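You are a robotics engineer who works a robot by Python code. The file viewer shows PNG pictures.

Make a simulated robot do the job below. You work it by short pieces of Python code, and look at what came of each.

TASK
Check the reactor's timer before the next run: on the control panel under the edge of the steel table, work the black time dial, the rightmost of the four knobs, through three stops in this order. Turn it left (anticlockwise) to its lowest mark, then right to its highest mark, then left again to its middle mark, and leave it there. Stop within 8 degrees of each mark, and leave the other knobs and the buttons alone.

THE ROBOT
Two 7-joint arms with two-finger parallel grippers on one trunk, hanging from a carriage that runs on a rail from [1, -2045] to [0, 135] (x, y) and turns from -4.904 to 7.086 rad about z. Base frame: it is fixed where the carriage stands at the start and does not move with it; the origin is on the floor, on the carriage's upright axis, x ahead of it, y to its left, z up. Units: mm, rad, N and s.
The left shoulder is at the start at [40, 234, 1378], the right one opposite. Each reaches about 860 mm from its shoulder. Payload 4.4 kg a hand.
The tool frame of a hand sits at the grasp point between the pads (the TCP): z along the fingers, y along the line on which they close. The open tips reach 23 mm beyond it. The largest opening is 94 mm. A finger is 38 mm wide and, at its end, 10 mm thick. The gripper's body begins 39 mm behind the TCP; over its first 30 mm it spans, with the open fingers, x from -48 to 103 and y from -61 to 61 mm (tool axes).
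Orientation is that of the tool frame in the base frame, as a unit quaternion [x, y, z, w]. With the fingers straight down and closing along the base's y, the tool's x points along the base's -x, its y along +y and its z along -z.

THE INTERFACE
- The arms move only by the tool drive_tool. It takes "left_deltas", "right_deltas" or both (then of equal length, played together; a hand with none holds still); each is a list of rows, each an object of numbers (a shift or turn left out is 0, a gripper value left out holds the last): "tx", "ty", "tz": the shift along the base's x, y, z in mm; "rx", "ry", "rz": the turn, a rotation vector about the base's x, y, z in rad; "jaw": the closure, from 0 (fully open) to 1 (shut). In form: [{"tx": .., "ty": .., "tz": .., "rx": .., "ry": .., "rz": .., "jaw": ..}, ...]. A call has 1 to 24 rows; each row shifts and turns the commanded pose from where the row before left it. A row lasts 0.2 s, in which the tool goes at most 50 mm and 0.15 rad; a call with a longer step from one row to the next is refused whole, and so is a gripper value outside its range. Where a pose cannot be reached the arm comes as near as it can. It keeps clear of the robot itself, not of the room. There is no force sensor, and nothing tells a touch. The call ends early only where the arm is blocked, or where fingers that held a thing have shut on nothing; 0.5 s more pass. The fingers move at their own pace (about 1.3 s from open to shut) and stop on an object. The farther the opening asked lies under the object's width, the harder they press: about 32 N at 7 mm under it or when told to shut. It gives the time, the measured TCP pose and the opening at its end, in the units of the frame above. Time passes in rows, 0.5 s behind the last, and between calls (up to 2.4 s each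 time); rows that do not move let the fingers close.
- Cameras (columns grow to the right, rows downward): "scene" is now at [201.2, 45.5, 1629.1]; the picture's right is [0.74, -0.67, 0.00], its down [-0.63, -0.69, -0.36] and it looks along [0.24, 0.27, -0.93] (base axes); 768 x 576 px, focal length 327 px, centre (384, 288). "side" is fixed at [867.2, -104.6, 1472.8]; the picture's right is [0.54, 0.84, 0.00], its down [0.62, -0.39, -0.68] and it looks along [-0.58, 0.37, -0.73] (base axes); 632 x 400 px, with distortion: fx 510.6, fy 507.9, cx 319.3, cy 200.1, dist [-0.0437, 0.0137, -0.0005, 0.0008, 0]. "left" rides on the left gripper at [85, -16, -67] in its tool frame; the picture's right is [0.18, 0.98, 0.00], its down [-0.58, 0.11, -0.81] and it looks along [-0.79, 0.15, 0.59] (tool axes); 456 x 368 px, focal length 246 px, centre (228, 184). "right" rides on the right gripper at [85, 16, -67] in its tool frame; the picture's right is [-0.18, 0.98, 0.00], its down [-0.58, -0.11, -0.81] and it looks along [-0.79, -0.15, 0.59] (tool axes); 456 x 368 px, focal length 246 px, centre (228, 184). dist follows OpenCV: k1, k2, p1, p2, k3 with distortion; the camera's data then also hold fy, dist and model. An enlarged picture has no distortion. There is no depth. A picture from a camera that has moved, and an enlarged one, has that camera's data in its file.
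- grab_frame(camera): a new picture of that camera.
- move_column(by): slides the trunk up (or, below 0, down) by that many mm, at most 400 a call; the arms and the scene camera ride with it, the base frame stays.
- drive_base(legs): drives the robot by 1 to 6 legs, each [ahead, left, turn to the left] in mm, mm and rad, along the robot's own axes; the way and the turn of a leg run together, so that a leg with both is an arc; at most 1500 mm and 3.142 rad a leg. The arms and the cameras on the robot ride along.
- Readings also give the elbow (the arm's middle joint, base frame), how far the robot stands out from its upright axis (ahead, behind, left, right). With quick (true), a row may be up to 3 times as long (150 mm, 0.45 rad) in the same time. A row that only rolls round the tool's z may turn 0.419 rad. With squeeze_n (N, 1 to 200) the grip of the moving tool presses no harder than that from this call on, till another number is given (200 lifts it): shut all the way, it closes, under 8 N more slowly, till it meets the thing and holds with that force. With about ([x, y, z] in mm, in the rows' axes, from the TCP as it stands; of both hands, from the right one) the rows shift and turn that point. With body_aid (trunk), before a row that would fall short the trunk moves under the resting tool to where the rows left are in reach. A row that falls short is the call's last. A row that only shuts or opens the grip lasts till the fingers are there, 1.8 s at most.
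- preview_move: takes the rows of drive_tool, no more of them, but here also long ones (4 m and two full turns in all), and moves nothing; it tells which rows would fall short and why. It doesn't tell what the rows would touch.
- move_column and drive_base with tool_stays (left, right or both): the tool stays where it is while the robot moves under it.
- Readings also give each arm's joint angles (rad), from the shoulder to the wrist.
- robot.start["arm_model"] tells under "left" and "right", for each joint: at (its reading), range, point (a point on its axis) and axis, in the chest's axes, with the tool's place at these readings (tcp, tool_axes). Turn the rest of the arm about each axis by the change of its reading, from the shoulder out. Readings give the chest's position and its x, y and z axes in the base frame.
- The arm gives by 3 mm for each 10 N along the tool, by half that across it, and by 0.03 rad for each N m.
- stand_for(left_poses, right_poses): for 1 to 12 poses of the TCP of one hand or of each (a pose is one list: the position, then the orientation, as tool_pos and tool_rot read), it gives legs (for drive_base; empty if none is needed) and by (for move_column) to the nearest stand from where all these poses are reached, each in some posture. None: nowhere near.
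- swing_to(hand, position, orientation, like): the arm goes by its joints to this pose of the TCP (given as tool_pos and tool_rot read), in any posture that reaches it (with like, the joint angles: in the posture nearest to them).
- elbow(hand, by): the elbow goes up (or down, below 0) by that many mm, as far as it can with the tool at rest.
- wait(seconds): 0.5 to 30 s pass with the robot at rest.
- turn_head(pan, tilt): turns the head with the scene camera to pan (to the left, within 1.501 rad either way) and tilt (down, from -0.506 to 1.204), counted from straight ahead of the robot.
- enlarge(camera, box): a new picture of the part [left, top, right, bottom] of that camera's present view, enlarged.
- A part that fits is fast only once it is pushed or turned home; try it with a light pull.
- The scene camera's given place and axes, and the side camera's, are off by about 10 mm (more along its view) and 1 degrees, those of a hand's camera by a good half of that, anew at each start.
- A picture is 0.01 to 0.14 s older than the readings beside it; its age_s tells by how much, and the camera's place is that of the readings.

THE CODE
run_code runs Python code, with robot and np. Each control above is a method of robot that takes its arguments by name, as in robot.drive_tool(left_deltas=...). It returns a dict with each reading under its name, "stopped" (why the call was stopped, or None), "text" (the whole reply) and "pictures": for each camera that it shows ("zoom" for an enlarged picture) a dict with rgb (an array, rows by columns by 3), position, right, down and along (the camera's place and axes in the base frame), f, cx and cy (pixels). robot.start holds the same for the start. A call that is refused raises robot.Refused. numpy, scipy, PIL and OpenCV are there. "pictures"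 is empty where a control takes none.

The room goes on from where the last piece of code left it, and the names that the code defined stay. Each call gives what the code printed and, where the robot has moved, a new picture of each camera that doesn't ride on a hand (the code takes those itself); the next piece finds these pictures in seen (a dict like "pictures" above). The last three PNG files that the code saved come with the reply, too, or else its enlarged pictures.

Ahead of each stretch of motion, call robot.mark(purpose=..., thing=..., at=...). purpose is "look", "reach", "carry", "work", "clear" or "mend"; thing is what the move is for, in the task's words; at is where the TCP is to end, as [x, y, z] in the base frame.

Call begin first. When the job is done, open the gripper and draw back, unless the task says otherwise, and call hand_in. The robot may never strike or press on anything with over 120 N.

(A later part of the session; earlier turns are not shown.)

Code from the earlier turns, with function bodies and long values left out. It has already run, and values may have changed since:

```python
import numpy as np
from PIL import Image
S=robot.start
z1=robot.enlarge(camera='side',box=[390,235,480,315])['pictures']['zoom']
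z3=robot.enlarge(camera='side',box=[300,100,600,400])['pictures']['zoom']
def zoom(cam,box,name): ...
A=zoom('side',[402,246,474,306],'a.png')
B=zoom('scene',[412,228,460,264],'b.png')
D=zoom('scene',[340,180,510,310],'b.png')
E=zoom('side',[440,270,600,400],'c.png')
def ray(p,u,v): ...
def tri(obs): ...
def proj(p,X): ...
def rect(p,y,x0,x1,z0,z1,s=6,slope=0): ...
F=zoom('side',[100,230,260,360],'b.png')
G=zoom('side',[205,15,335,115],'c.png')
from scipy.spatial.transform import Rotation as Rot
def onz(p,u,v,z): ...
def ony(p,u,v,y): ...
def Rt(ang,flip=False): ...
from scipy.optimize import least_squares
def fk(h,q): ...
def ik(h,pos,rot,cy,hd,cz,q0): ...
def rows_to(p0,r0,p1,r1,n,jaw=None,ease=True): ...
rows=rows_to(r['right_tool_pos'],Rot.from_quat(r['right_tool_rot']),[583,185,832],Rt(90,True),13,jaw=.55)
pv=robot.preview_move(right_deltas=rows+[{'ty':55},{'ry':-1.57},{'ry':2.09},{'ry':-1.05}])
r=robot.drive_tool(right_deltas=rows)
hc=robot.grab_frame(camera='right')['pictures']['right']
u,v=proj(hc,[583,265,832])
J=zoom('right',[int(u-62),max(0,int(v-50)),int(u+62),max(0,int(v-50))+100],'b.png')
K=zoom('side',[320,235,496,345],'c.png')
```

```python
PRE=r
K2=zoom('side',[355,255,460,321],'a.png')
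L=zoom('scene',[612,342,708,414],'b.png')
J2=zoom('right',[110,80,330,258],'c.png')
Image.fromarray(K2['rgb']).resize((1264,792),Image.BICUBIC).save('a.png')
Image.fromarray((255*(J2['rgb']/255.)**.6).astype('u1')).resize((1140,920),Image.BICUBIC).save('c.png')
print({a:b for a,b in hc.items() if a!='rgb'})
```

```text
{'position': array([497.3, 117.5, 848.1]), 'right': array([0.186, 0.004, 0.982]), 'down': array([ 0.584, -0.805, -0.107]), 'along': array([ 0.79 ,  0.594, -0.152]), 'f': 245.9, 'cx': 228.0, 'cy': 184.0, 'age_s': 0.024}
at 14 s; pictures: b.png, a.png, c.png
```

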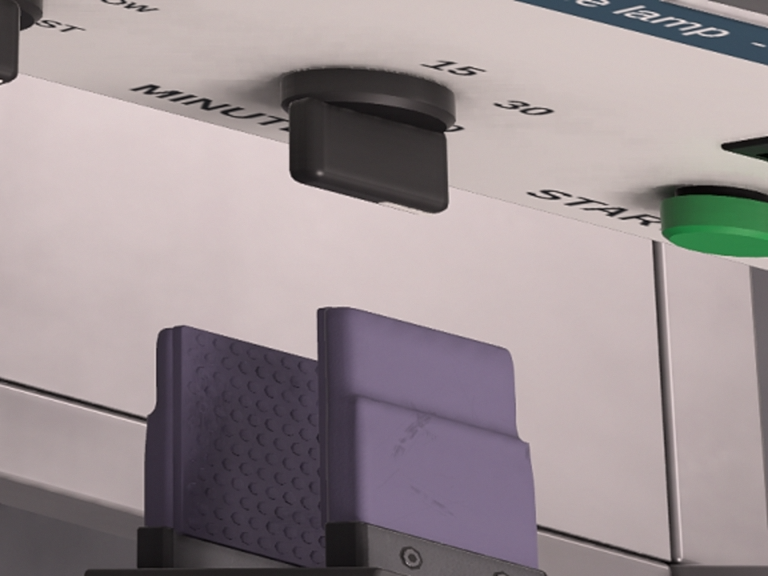

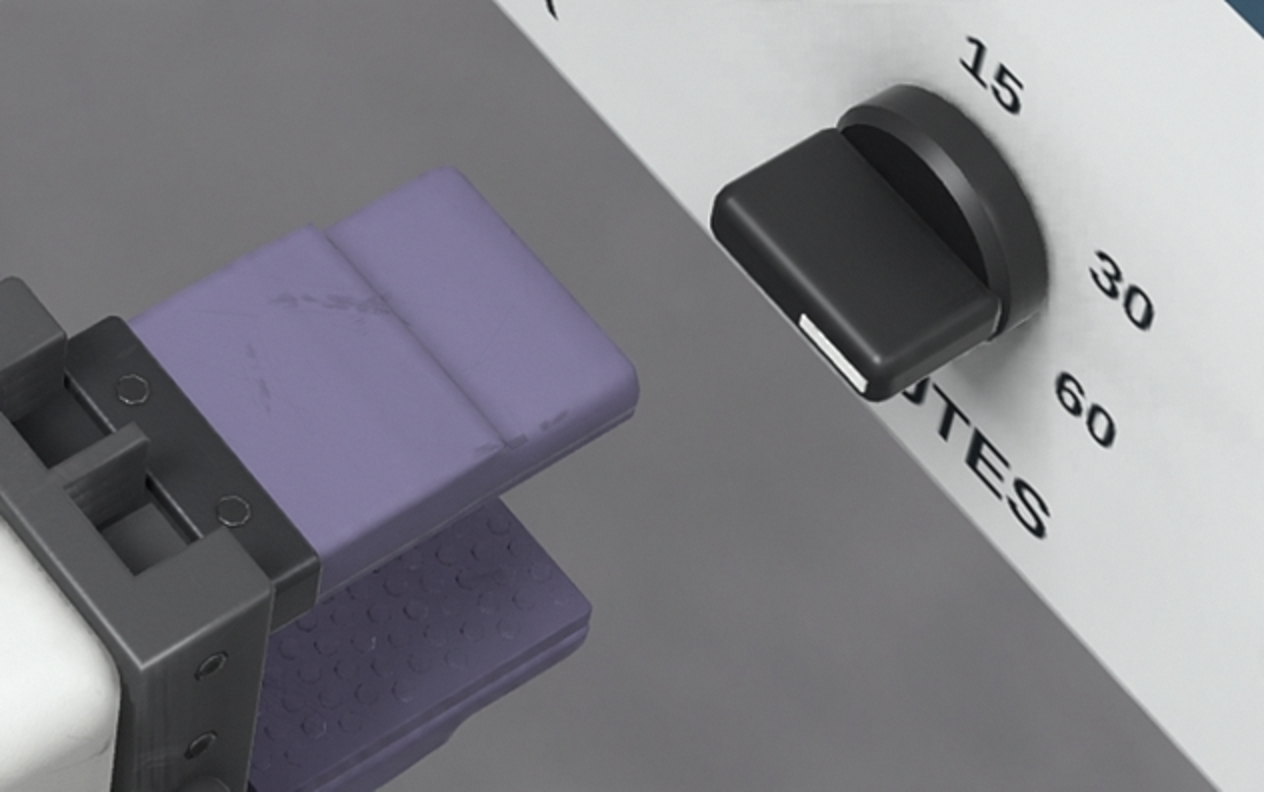

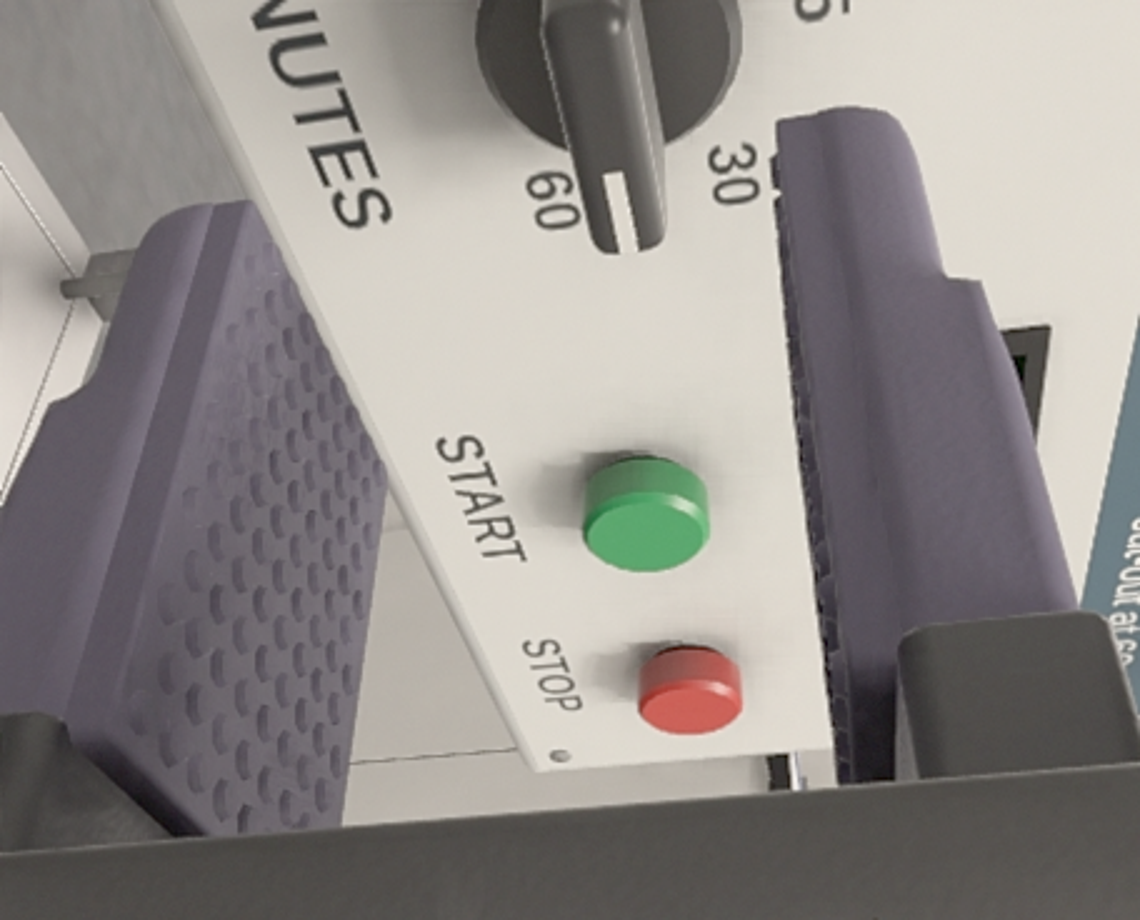

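```python
tp=np.array(PRE['right_tool_pos']);tR=Rot.from_quat(PRE['right_tool_rot']);g=PRE['right_finger_gap']/2
def adj(p,c):
    M=np.stack([p['right'],p['down'],p['along']],1);M2=M@Rot.from_rotvec(c[3:]).as_matrix()
    q=dict(p);q['position']=p['position']+M@c[:3];q['right'],q['down'],q['along']=M2.T;return q
s=2.5
fing=[((1,1),[(1,L,318,309),(2,J2,777/s,120/s)]),((1,-1),[(1,L,184,326),(2,J2,249/s,200/s)]),
      ((-1,-1),[(0,K2,296,302),(2,J2,388/s,470/s)]),((-1,1),[(0,K2,317.5,208)])]
known=[(np.array(S['left_tool_pos'])+[-18.5,47,-23],[(0,G,399,240)]),(np.array(S['left_tool_pos'])+[18.5,47,-23],[(0,G,443,283)]),
       (np.array(S['right_tool_pos'])+[18.5,47,-23],[(0,F,478,237)]),(np.array(S['right_tool_pos'])+[18.5,-47,-23],[(0,F,238,362)])]
free={'15':[(0,A,316,101),(1,B,279,177),(1,L,453,68),(2,J,373,175)],
'30':[(0,A,387,219),(1,B,384,122),(1,L,524,108),(2,J,311,311)],
'60':[(0,A,367,284),(2,J,183,330)],
'wm':[(0,K2,401,160),(2,J,226,311),(1,L,378,203),(1,B,390,356)],
'wmo':[(0,K2,433,193),(2,J2,628/s,251/s),(1,L,419,212)],
'green':[(0,K,547,321),(2,J2,645/s,538/s),(1,D,513,213)],
'red':[(0,E,273,271),(1,D,583,155),(2,J2,690/s,711/s)],
'screw':[(0,E,327,363),(2,J2,560/s,756/s)],
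'dBL':[(0,E,156,74),(1,D,480,202),(1,L,722,146)],
'dTL':[(0,E,176,29),(1,D,492,168),(2,J2,1051/s,326/s)],
'shOFF':[(0,z3,306,154),(1,D,282,363)],'fanOFF':[(0,z3,263,111),(1,D,166,457)]}
names=list(free)
x0=np.r_[np.zeros(18),18.5,23,np.concatenate([tri([o[1:] for o in free[k]])[0] for k in names])]
def res(x):
    c=x[:18].reshape(3,6);o=[]
    def ob(X,obs,sg=.4):
        for ci,p,u,v in obs:
            q=adj(p,c[ci]);dist=np.linalg.norm(X-q['position'])
            o.extend((proj(q,X)-[u,v])*dist/p['f']/(sg*(2.5 if (p is B or p is D) else 1)))
    for (a,b),obs in fing: ob(tp+tR.apply([a*x[18],b*g,x[19]]),obs)
    for X,obs in known: ob(X,obs,1.2)
    for i,k in enumerate(names): ob(x[20+3*i:23+3*i],free[k])
    o.extend((c/np.array([[8,8,12,.015,.015,.015]]*2+[[4,4,6,.009,.009,.009]])).ravel());o+= [(x[18]-18.7)/.5,(x[19]-23)/.5]
    return np.array(o)
sol=least_squares(res,x0);x=sol.x;CAL=x[:18].reshape(3,6);print(sol.cost,len(sol.fun),len(x),np.abs(sol.fun).max());print(CAL,x[18:20])
PT={k:x[20+3*i:23+3*i] for i,k in enumerate(names)}
for k in names: print(k,PT[k])
yp=np.mean([PT[k][1] for k in('15','30','60')])
Image.fromarray(np.hstack([rect(adj(hc,CAL[2]),yp,530,640,780,890,5),rect(adj(z1,CAL[0]),yp,530,640,780,890,5)])).save('a.png')
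```

```text
39.201517394883794 112 56 2.665895185833375
[[ -4.993   1.763 -12.713  -0.007  -0.003   0.004]
 [  6.853   1.838   3.073  -0.008   0.012  -0.006]
 [  3.857   0.609   5.991   0.015   0.016  -0.008]] [18.292 22.728]
15 [590.164 271.599 862.449]
30 [617.415 271.467 849.32 ]
60 [617.272 271.529 822.613]
wm [592.883 242.664 835.482]
wmo [604.038 243.419 834.511]
green [685.175 261.252 826.152]
red [749.767 261.067 826.458]
screw [787.365 271.482 788.481]
dBL [655.479 270.462 859.532]
dTL [655.496 271.601 896.467]
shOFF [489.421 271.469 864.779]
fanOFF [400.059 271.046 864.171]
at 14 s; pictures: a.png
```

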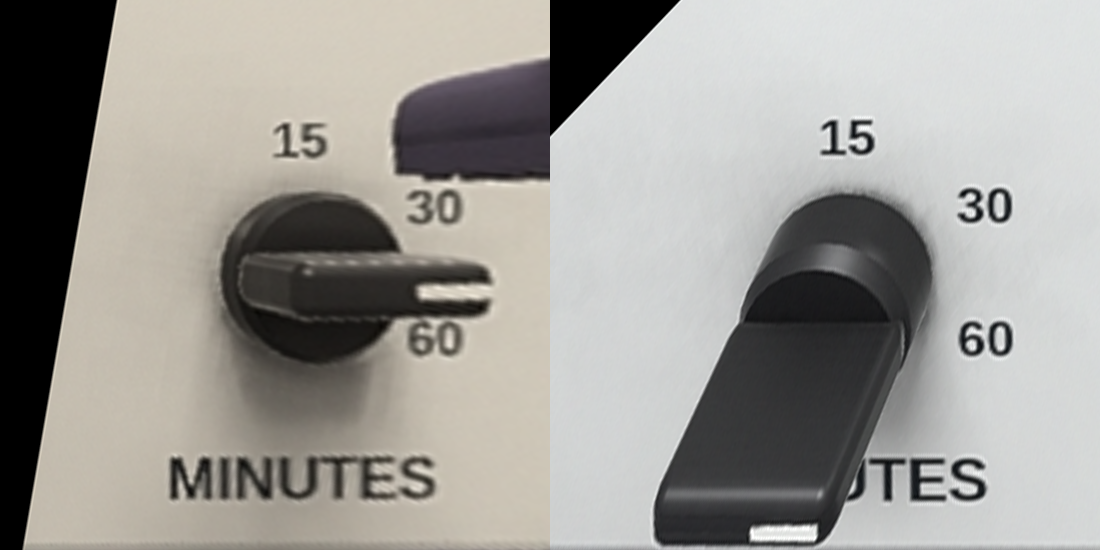

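```python
GP=np.array([590.0,236.0,835.3])
robot.mark(purpose='reach',thing='black time dial',at=GP.tolist())
d=GP-tp;rv=(Rt(90,True)*tR.inv()).as_rotvec()
rows=[dict(tx=float(d[0]*a),tz=float(d[2]*a),ty=float(d[1]*b),rx=float(rv[0]*a),ry=float(rv[1]*a),rz=float(rv[2]*a)) for a,b in zip([.35,.4,.25,0,0],[.17,.28,.27,.18,.10])]
r=robot.drive_tool(right_deltas=rows);print(r['right_tool_pos'],r['right_tool_rot'],r['right_finger_gap'],r['stopped'])
def look():
    a=zoom('side',[385,240,555,346],'a.png');b=zoom('scene',[612,330,708,402],'b.png')
    h=robot.grab_frame(camera='right')['pictures']['right'];Image.fromarray(h['rgb']).resize((912,736),Image.BICUBIC).save('c.png');return a,b,h
a,b,h=look()
print(2*proj(adj(h,CAL[2]),PT['wm']),2*proj(adj(h,CAL[2]),PT['15']),2*proj(adj(h,CAL[2]),PT['60']))
```

```text
[591.5, 235.7, 834.8] [-0.001, 0.708, 0.706, 0.004] 42.8 None
[439.321 335.98 ] [546.914 227.624] [414.14  319.575]
at 15 s; pictures: scene, side, a.png, b.png, c.png
```

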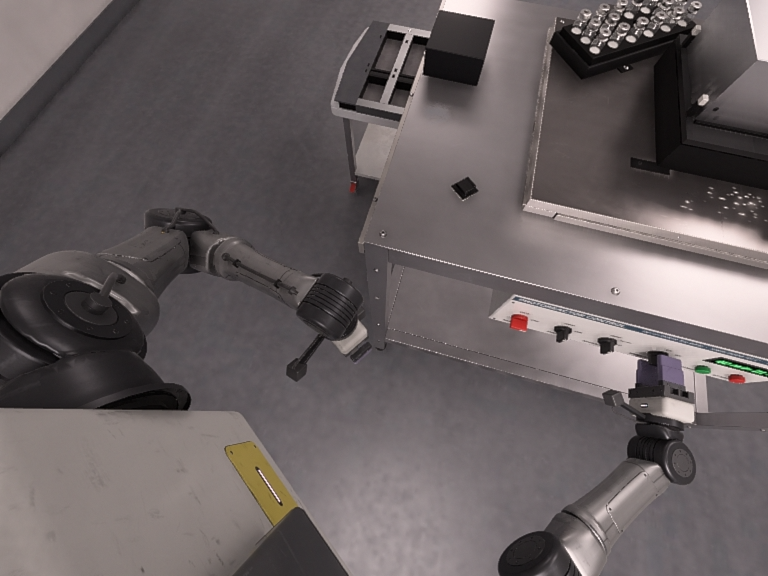

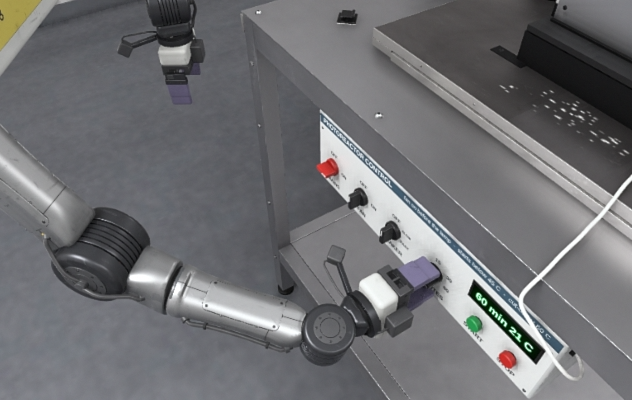

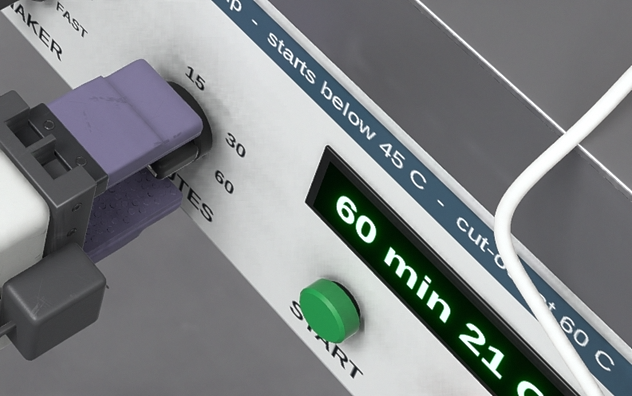

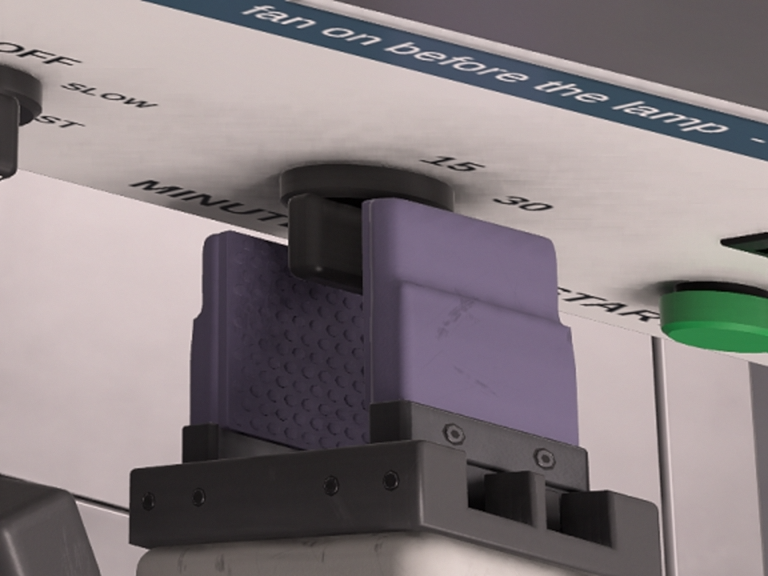

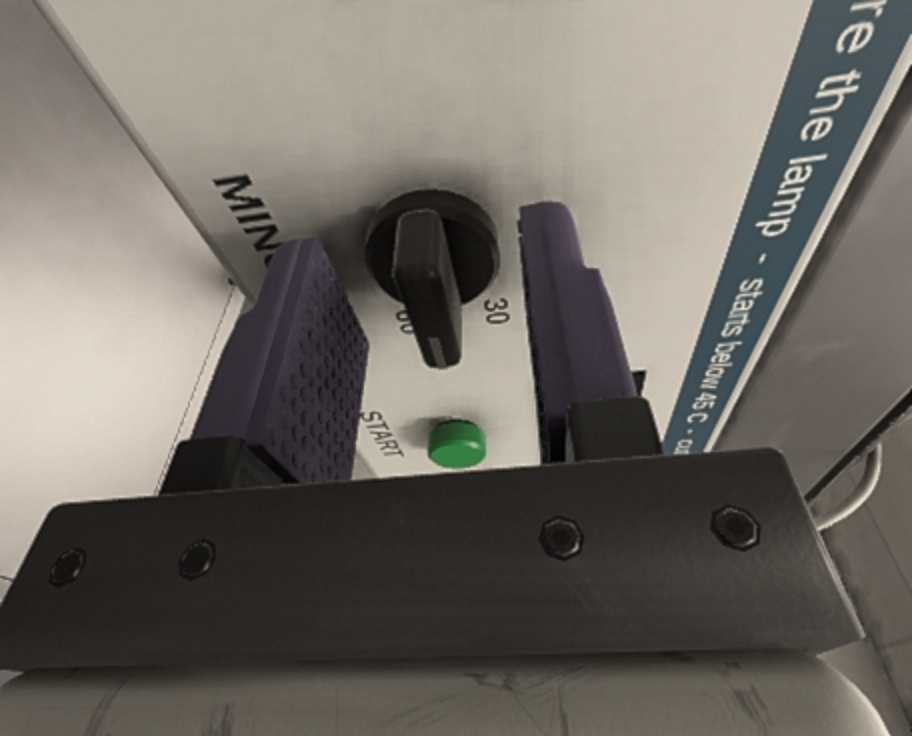

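```python
tp2=np.array(r['right_tool_pos']);tR2=Rot.from_quat(r['right_tool_rot'])
def f(d):
    o=[]
    for (sa,sb),ci,p,uv in [((1,1),1,b,(362,201)),((1,-1),1,b,(230,231)),((-1,-1),0,a,(182,199)),((-1,1),0,a,(203,134))]:
        o.extend((proj(adj(p,CAL[ci]),tp2+d+tR2.apply([sa*x[18],sb*g,x[19]]))-uv)*790/p['f'])
    o.extend((proj(adj(h,CAL[2]),PT['wm']-d)-[218,169])*.47)
    o.extend((proj(adj(h,CAL[2]),PT['30']-d)-[248,155.5])*.63)
    return np.array(o)
so=least_squares(f,np.zeros(3));print(tp2+so.x,so.fun)
```

```text
[591.183 235.387 835.764] [-0.077  0.422  0.695 -0.328  0.779 -1.957 -0.867  0.537 -0.148 -0.403
  1.229 -0.244]
at 15 s; pictures: none, as the robot has not moved
```

```python
robot.mark(purpose='reach',thing='black time dial',at=GP.tolist())
r=robot.drive_tool(right_deltas=[{'tx':-1.0,'jaw':1.0},{'jaw':1.0}],squeeze_n=20)
def ang(r):
    v=-Rot.from_quat(r['right_tool_rot']).as_matrix()[:,0];return float(np.degrees(np.arctan2(v[0],v[2])))
def rep(r): print(r['t'],r['right_tool_pos'],r['right_tool_rot'],'gap',r['right_finger_gap'],'angle',round(ang(r),1),r['stopped'])
rep(r)
def turn(deg,n):
    w=np.ones(n);w[0]=.5;w[-2]=.7;w[-1]=.3;w/=w.sum()
    return robot.drive_tool(right_deltas=[{'ry':float(np.radians(deg)*k)} for k in w])
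if r['stopped'] is None and 5<r['right_finger_gap']<14:
    robot.mark(purpose='work',thing='black time dial, left to its lowest mark',at=GP.tolist())
    r=turn(-89,13);rep(r)
a,b,h=look()
```

```text
16.4 [587.6, 234.4, 835.2] [-0.001, 0.708, 0.706, 0.004] gap 20.5 angle 89.6 None
at 17 s; pictures: scene, side, a.png, b.png, c.png
```

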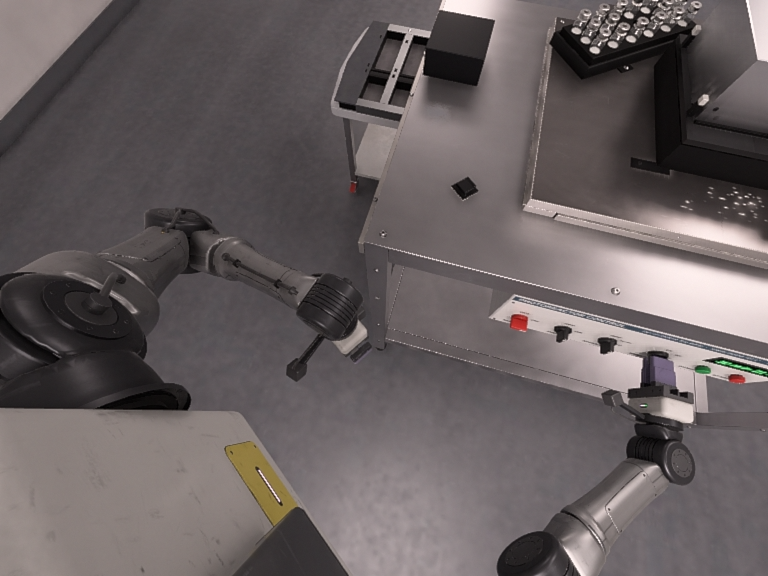

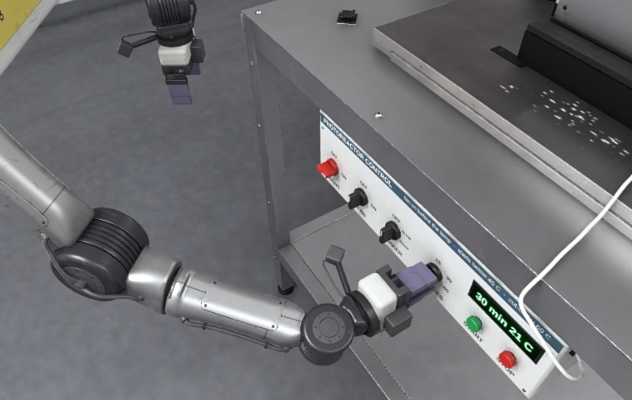

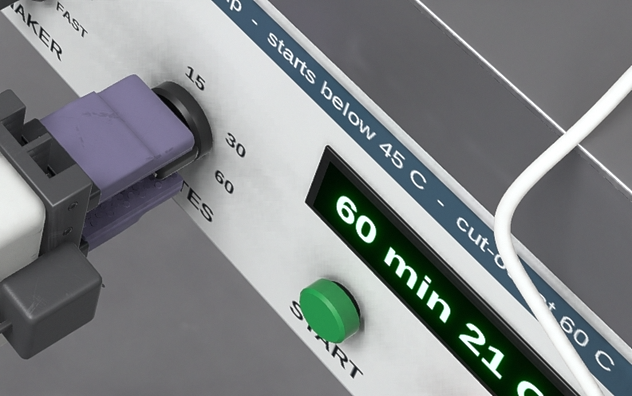

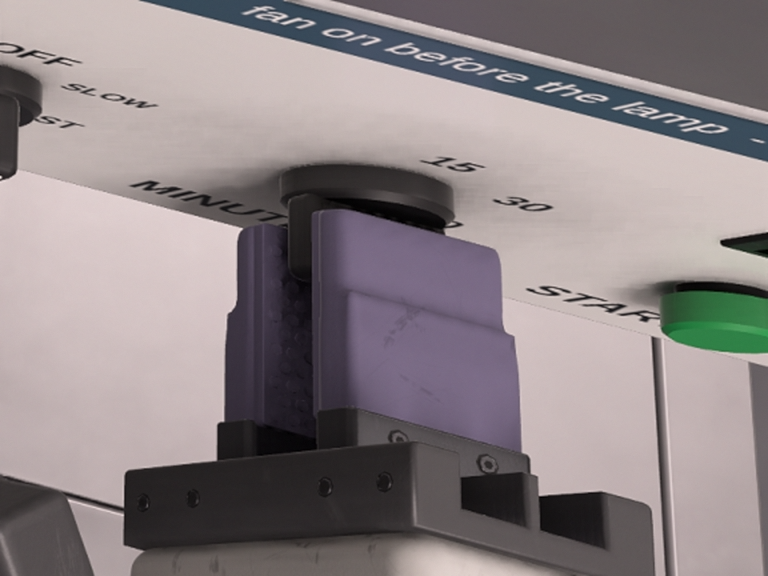

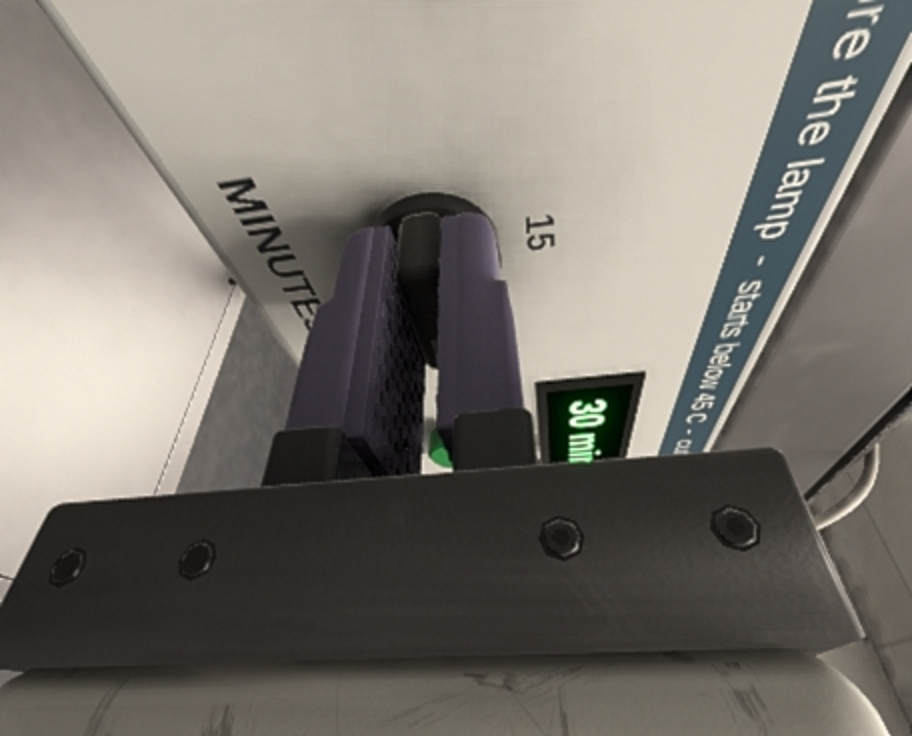

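```python
rr=robot.grab_frame(camera='right');print(rr['text'])
robot.mark(purpose='work',thing='black time dial, left to its lowest mark',at=GP.tolist())
r=turn(-88.5,13);rep(r)
a,b,h=look()
```

```text
taken
19.8 [590.8, 235.3, 835.2] [-0.493, 0.504, 0.508, 0.495] gap 10.1 angle 1.4 None
at 20 s; pictures: scene, side, a.png, b.png, c.png
```

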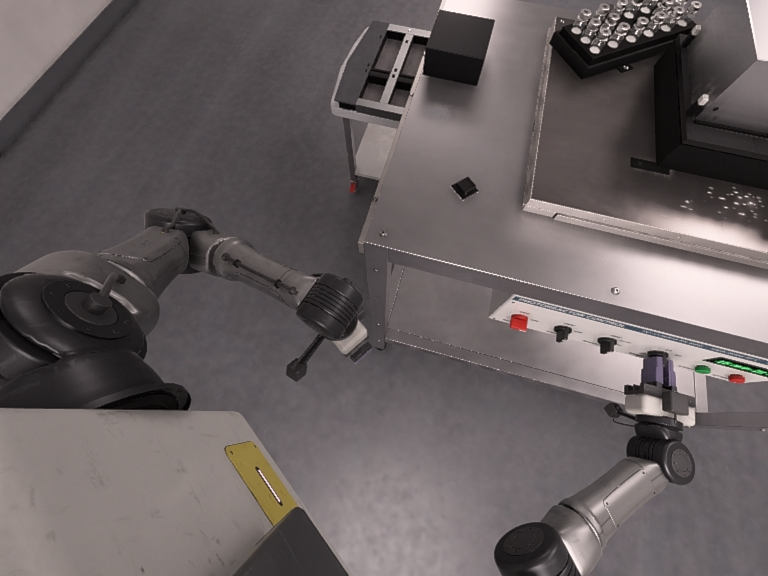

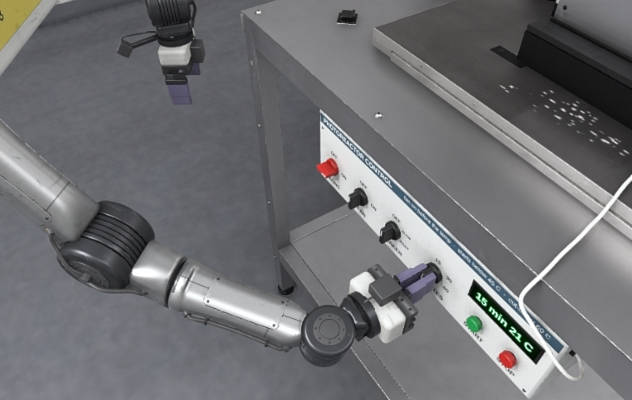

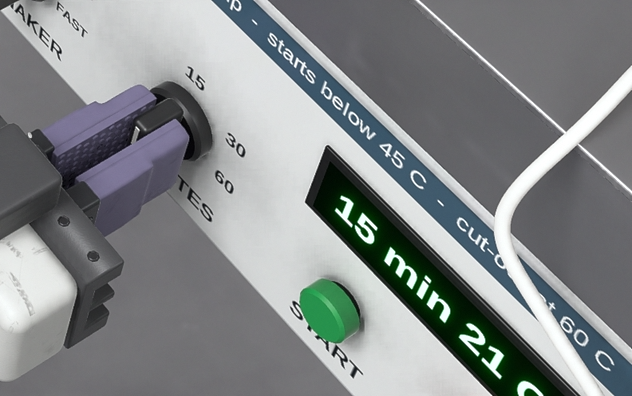

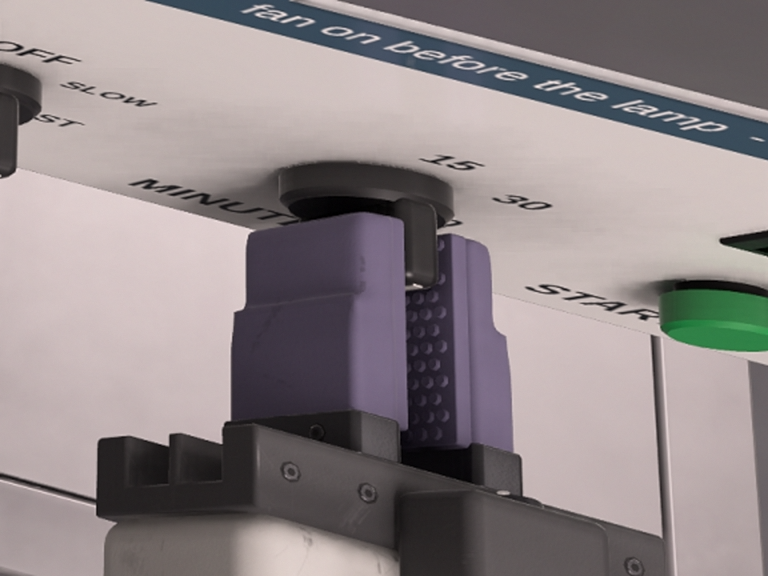

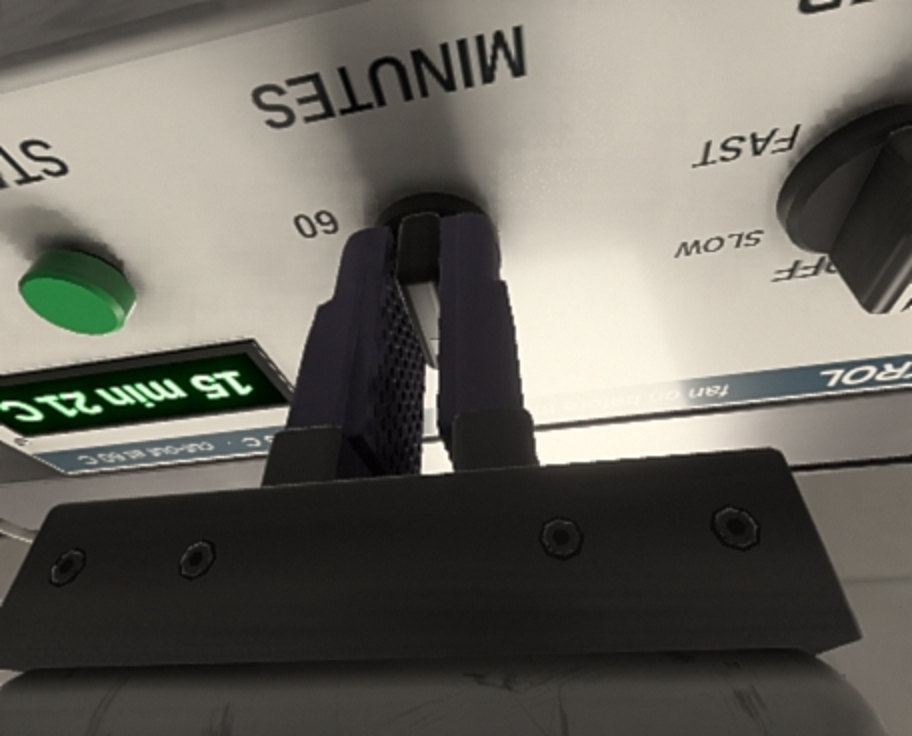

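```python
robot.mark(purpose='work',thing='black time dial, right to its highest mark',at=GP.tolist())
r=turn(117.5,16);rep(r)
a,b,h=look()
```

```text
23.3 [589.3, 236.7, 835.4] [0.178, 0.686, 0.684, -0.174] gap 10.1 angle 118.8 None
at 23 s; pictures: scene, side, a.png, b.png, c.png
```

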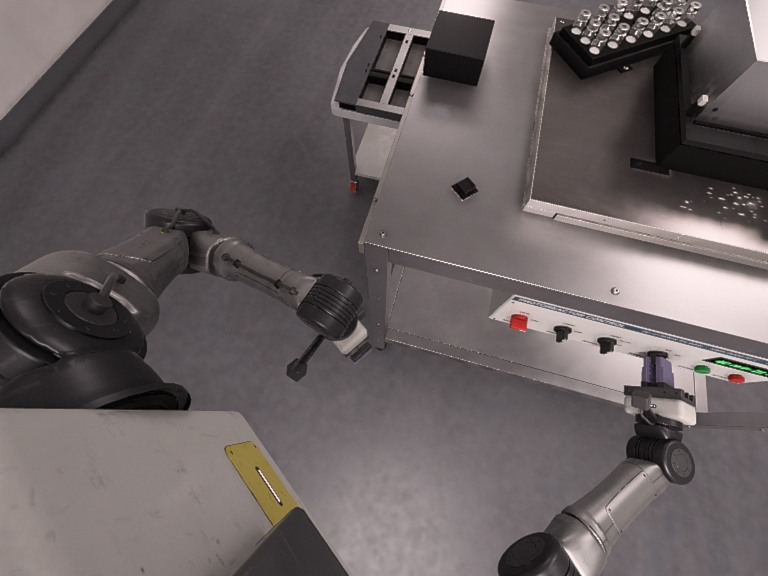

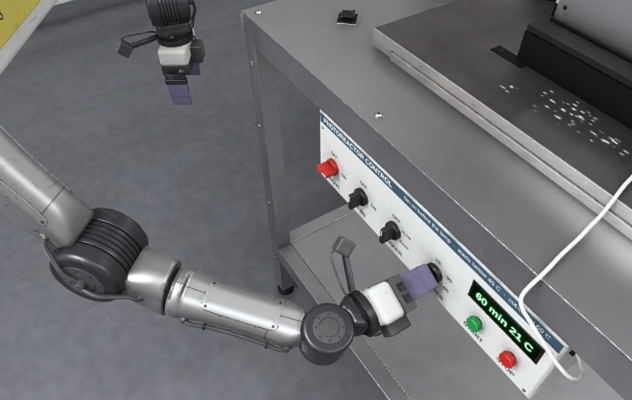

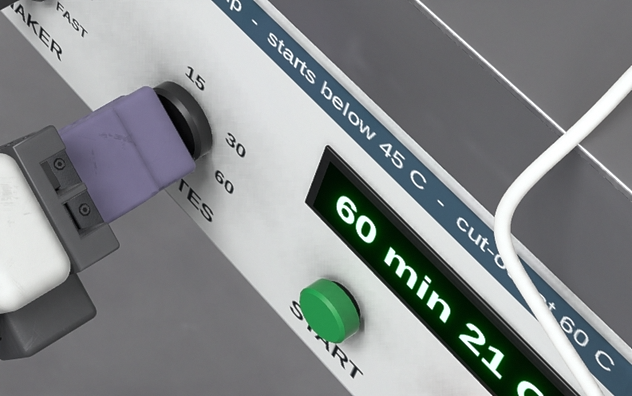

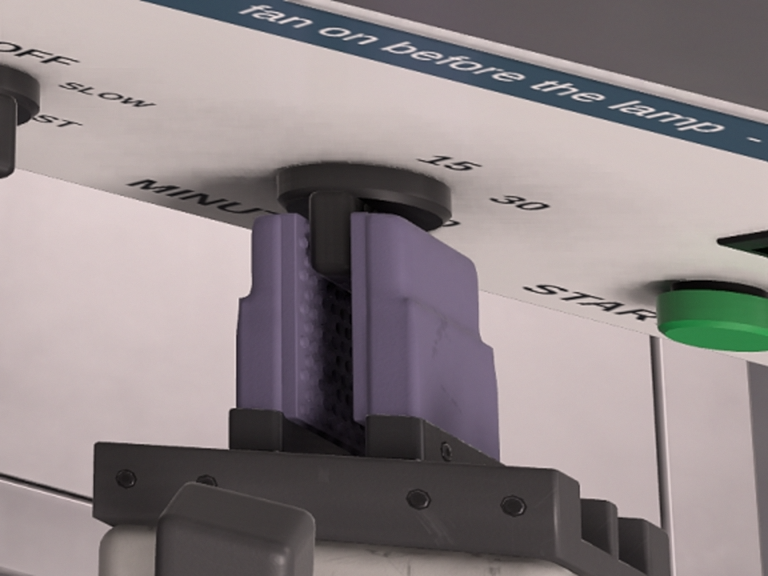

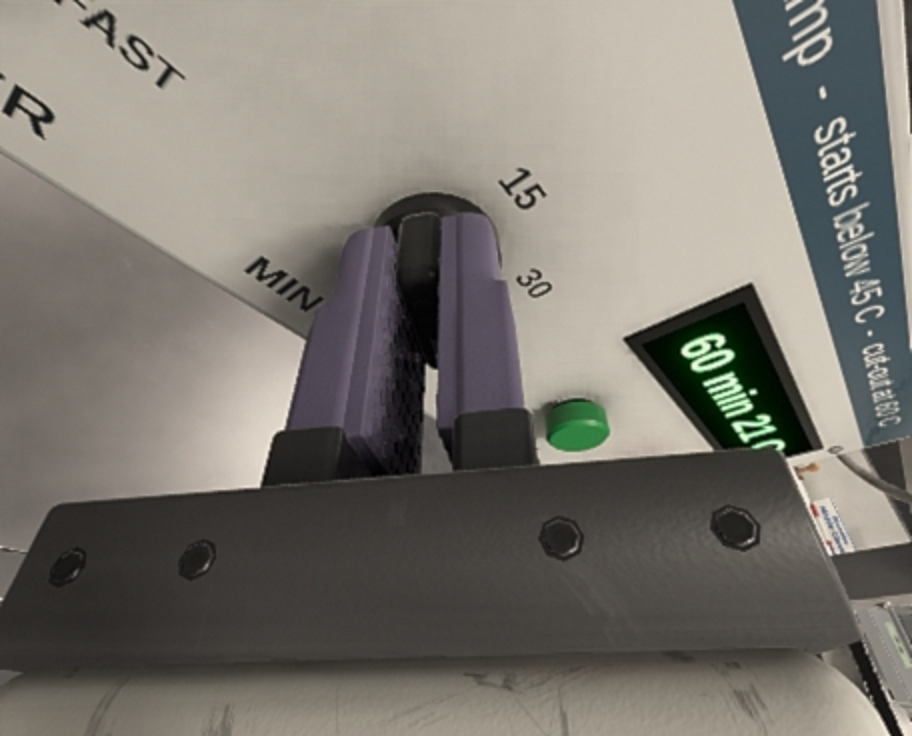

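```python
robot.mark(purpose='work',thing='black time dial, left to its middle mark',at=GP.tolist())
r=turn(-57.8,9);rep(r)
a,b,h=look()
```

```text
25.3 [589.0, 236.0, 834.5] [-0.173, 0.685, 0.686, 0.175] gap 10.1 angle 61.5 None
at 25 s; pictures: scene, side, a.png, b.png, c.png
```

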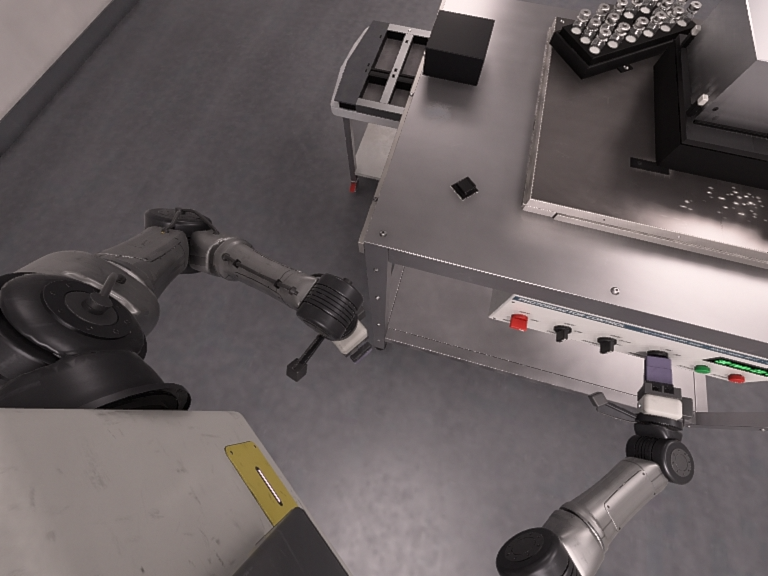

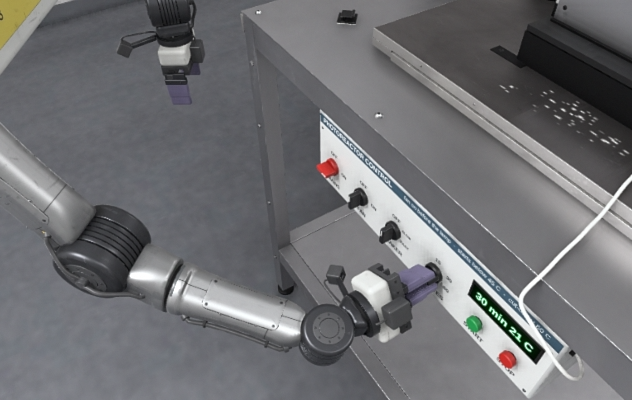

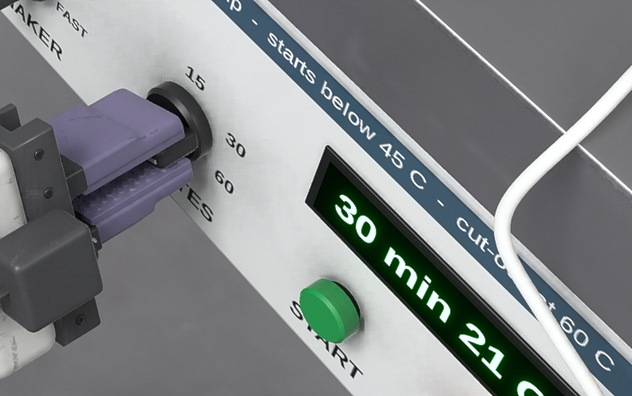

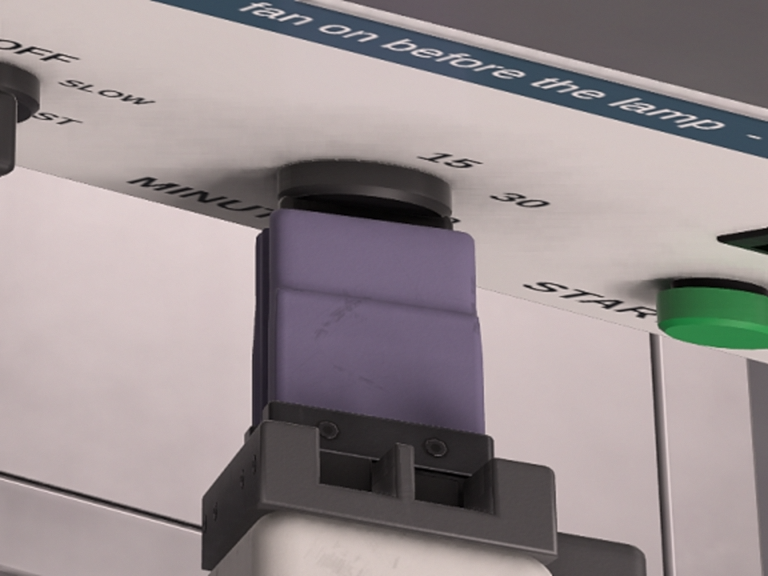

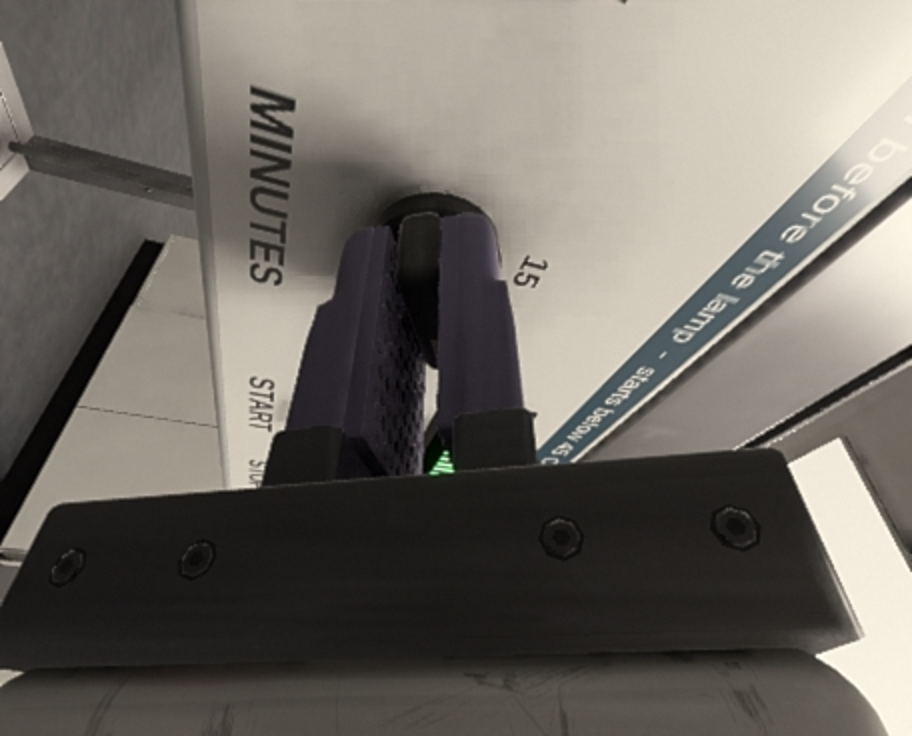

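```python
robot.mark(purpose='clear',thing='black time dial',at=[589,106,835])
r=robot.drive_tool(right_deltas=[{'jaw':.65}],squeeze_n=200);rep(r)
if r['right_finger_gap']>18:
    r=robot.drive_tool(right_deltas=[{'ty':-float(k),'jaw':0.} for k in(10,22,32,32,22,12)]);rep(r)
h=robot.grab_frame(camera='right')['pictures']['right']
a=zoom('side',[390,235,480,315],'a.png')
zoom('side',[300,100,600,400],'b.png')
u,v=proj(adj(h,CAL[2]),[590,258,835]);j=robot.enlarge(camera='right',box=[int(u-50),max(0,int(v-40)),int(u+50),max(0,int(v-40))+81])['pictures']['zoom']
Image.fromarray(np.hstack([rect(adj(j,CAL[2]),yp,535,645,780,890,5),rect(adj(a,CAL[0]),243,535,645,780,890,5)])).save('c.png')
```

```text
26.3 [589.4, 237.0, 835.3] [-0.176, 0.683, 0.686, 0.18] gap 32.8 angle 60.8 None
28.1 [589.9, 107.4, 833.6] [-0.176, 0.684, 0.685, 0.18] gap 94.1 angle 60.8 None
at 28 s; pictures: scene, side, a.png, b.png, c.png
```

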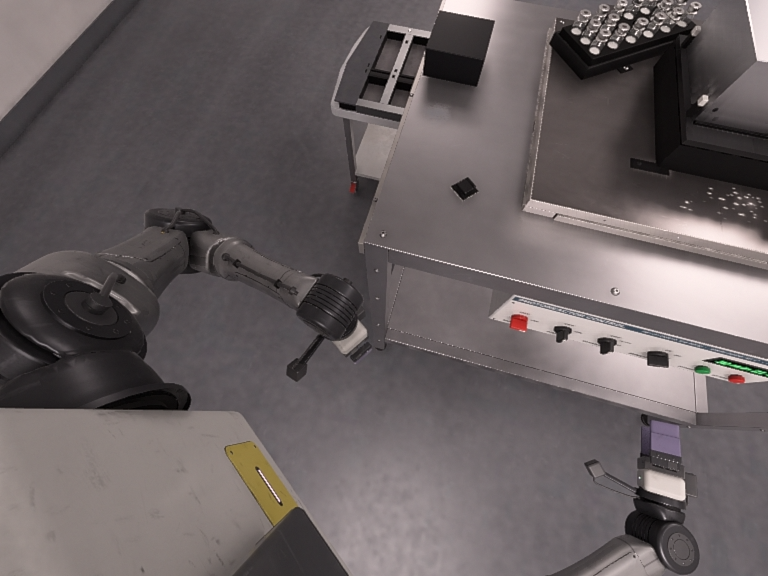

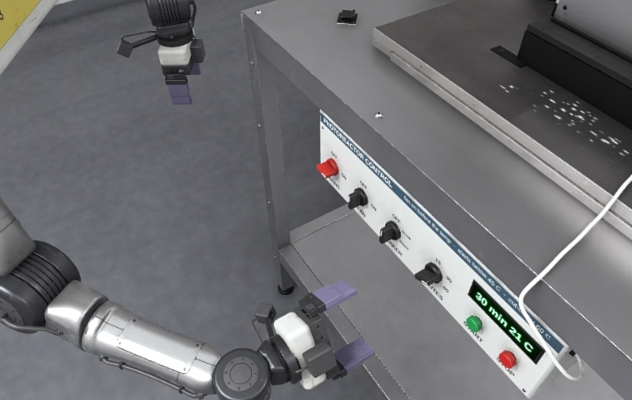

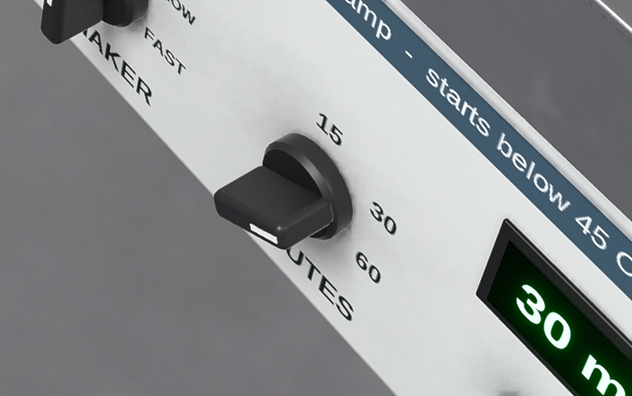

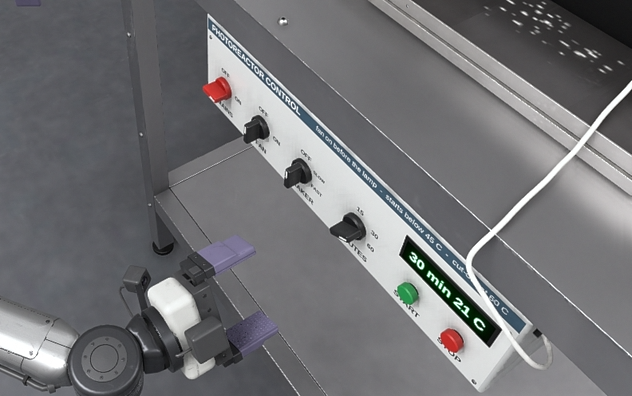

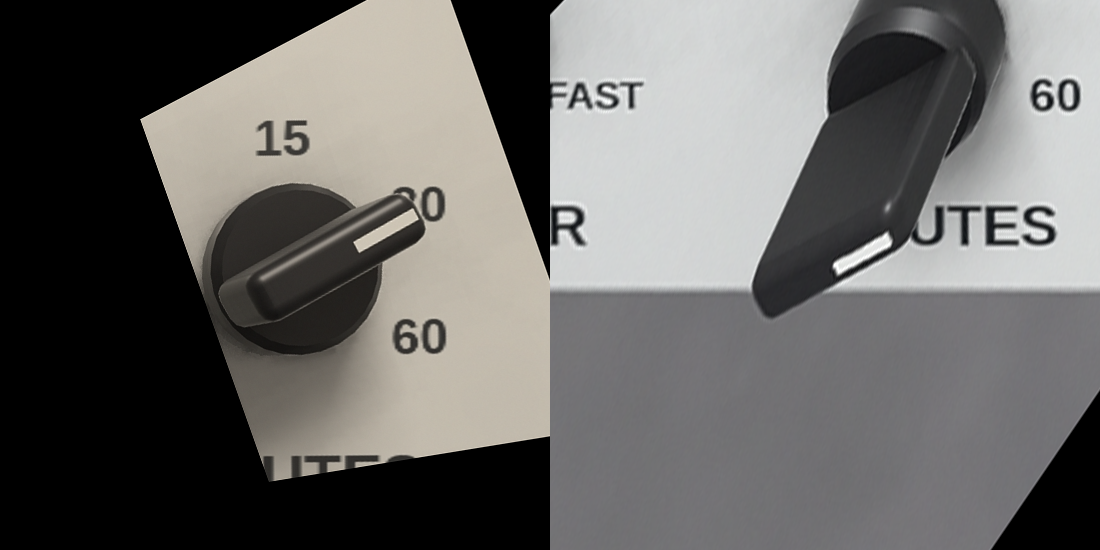

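Request:
hand_in()

```text
Handed in.
```

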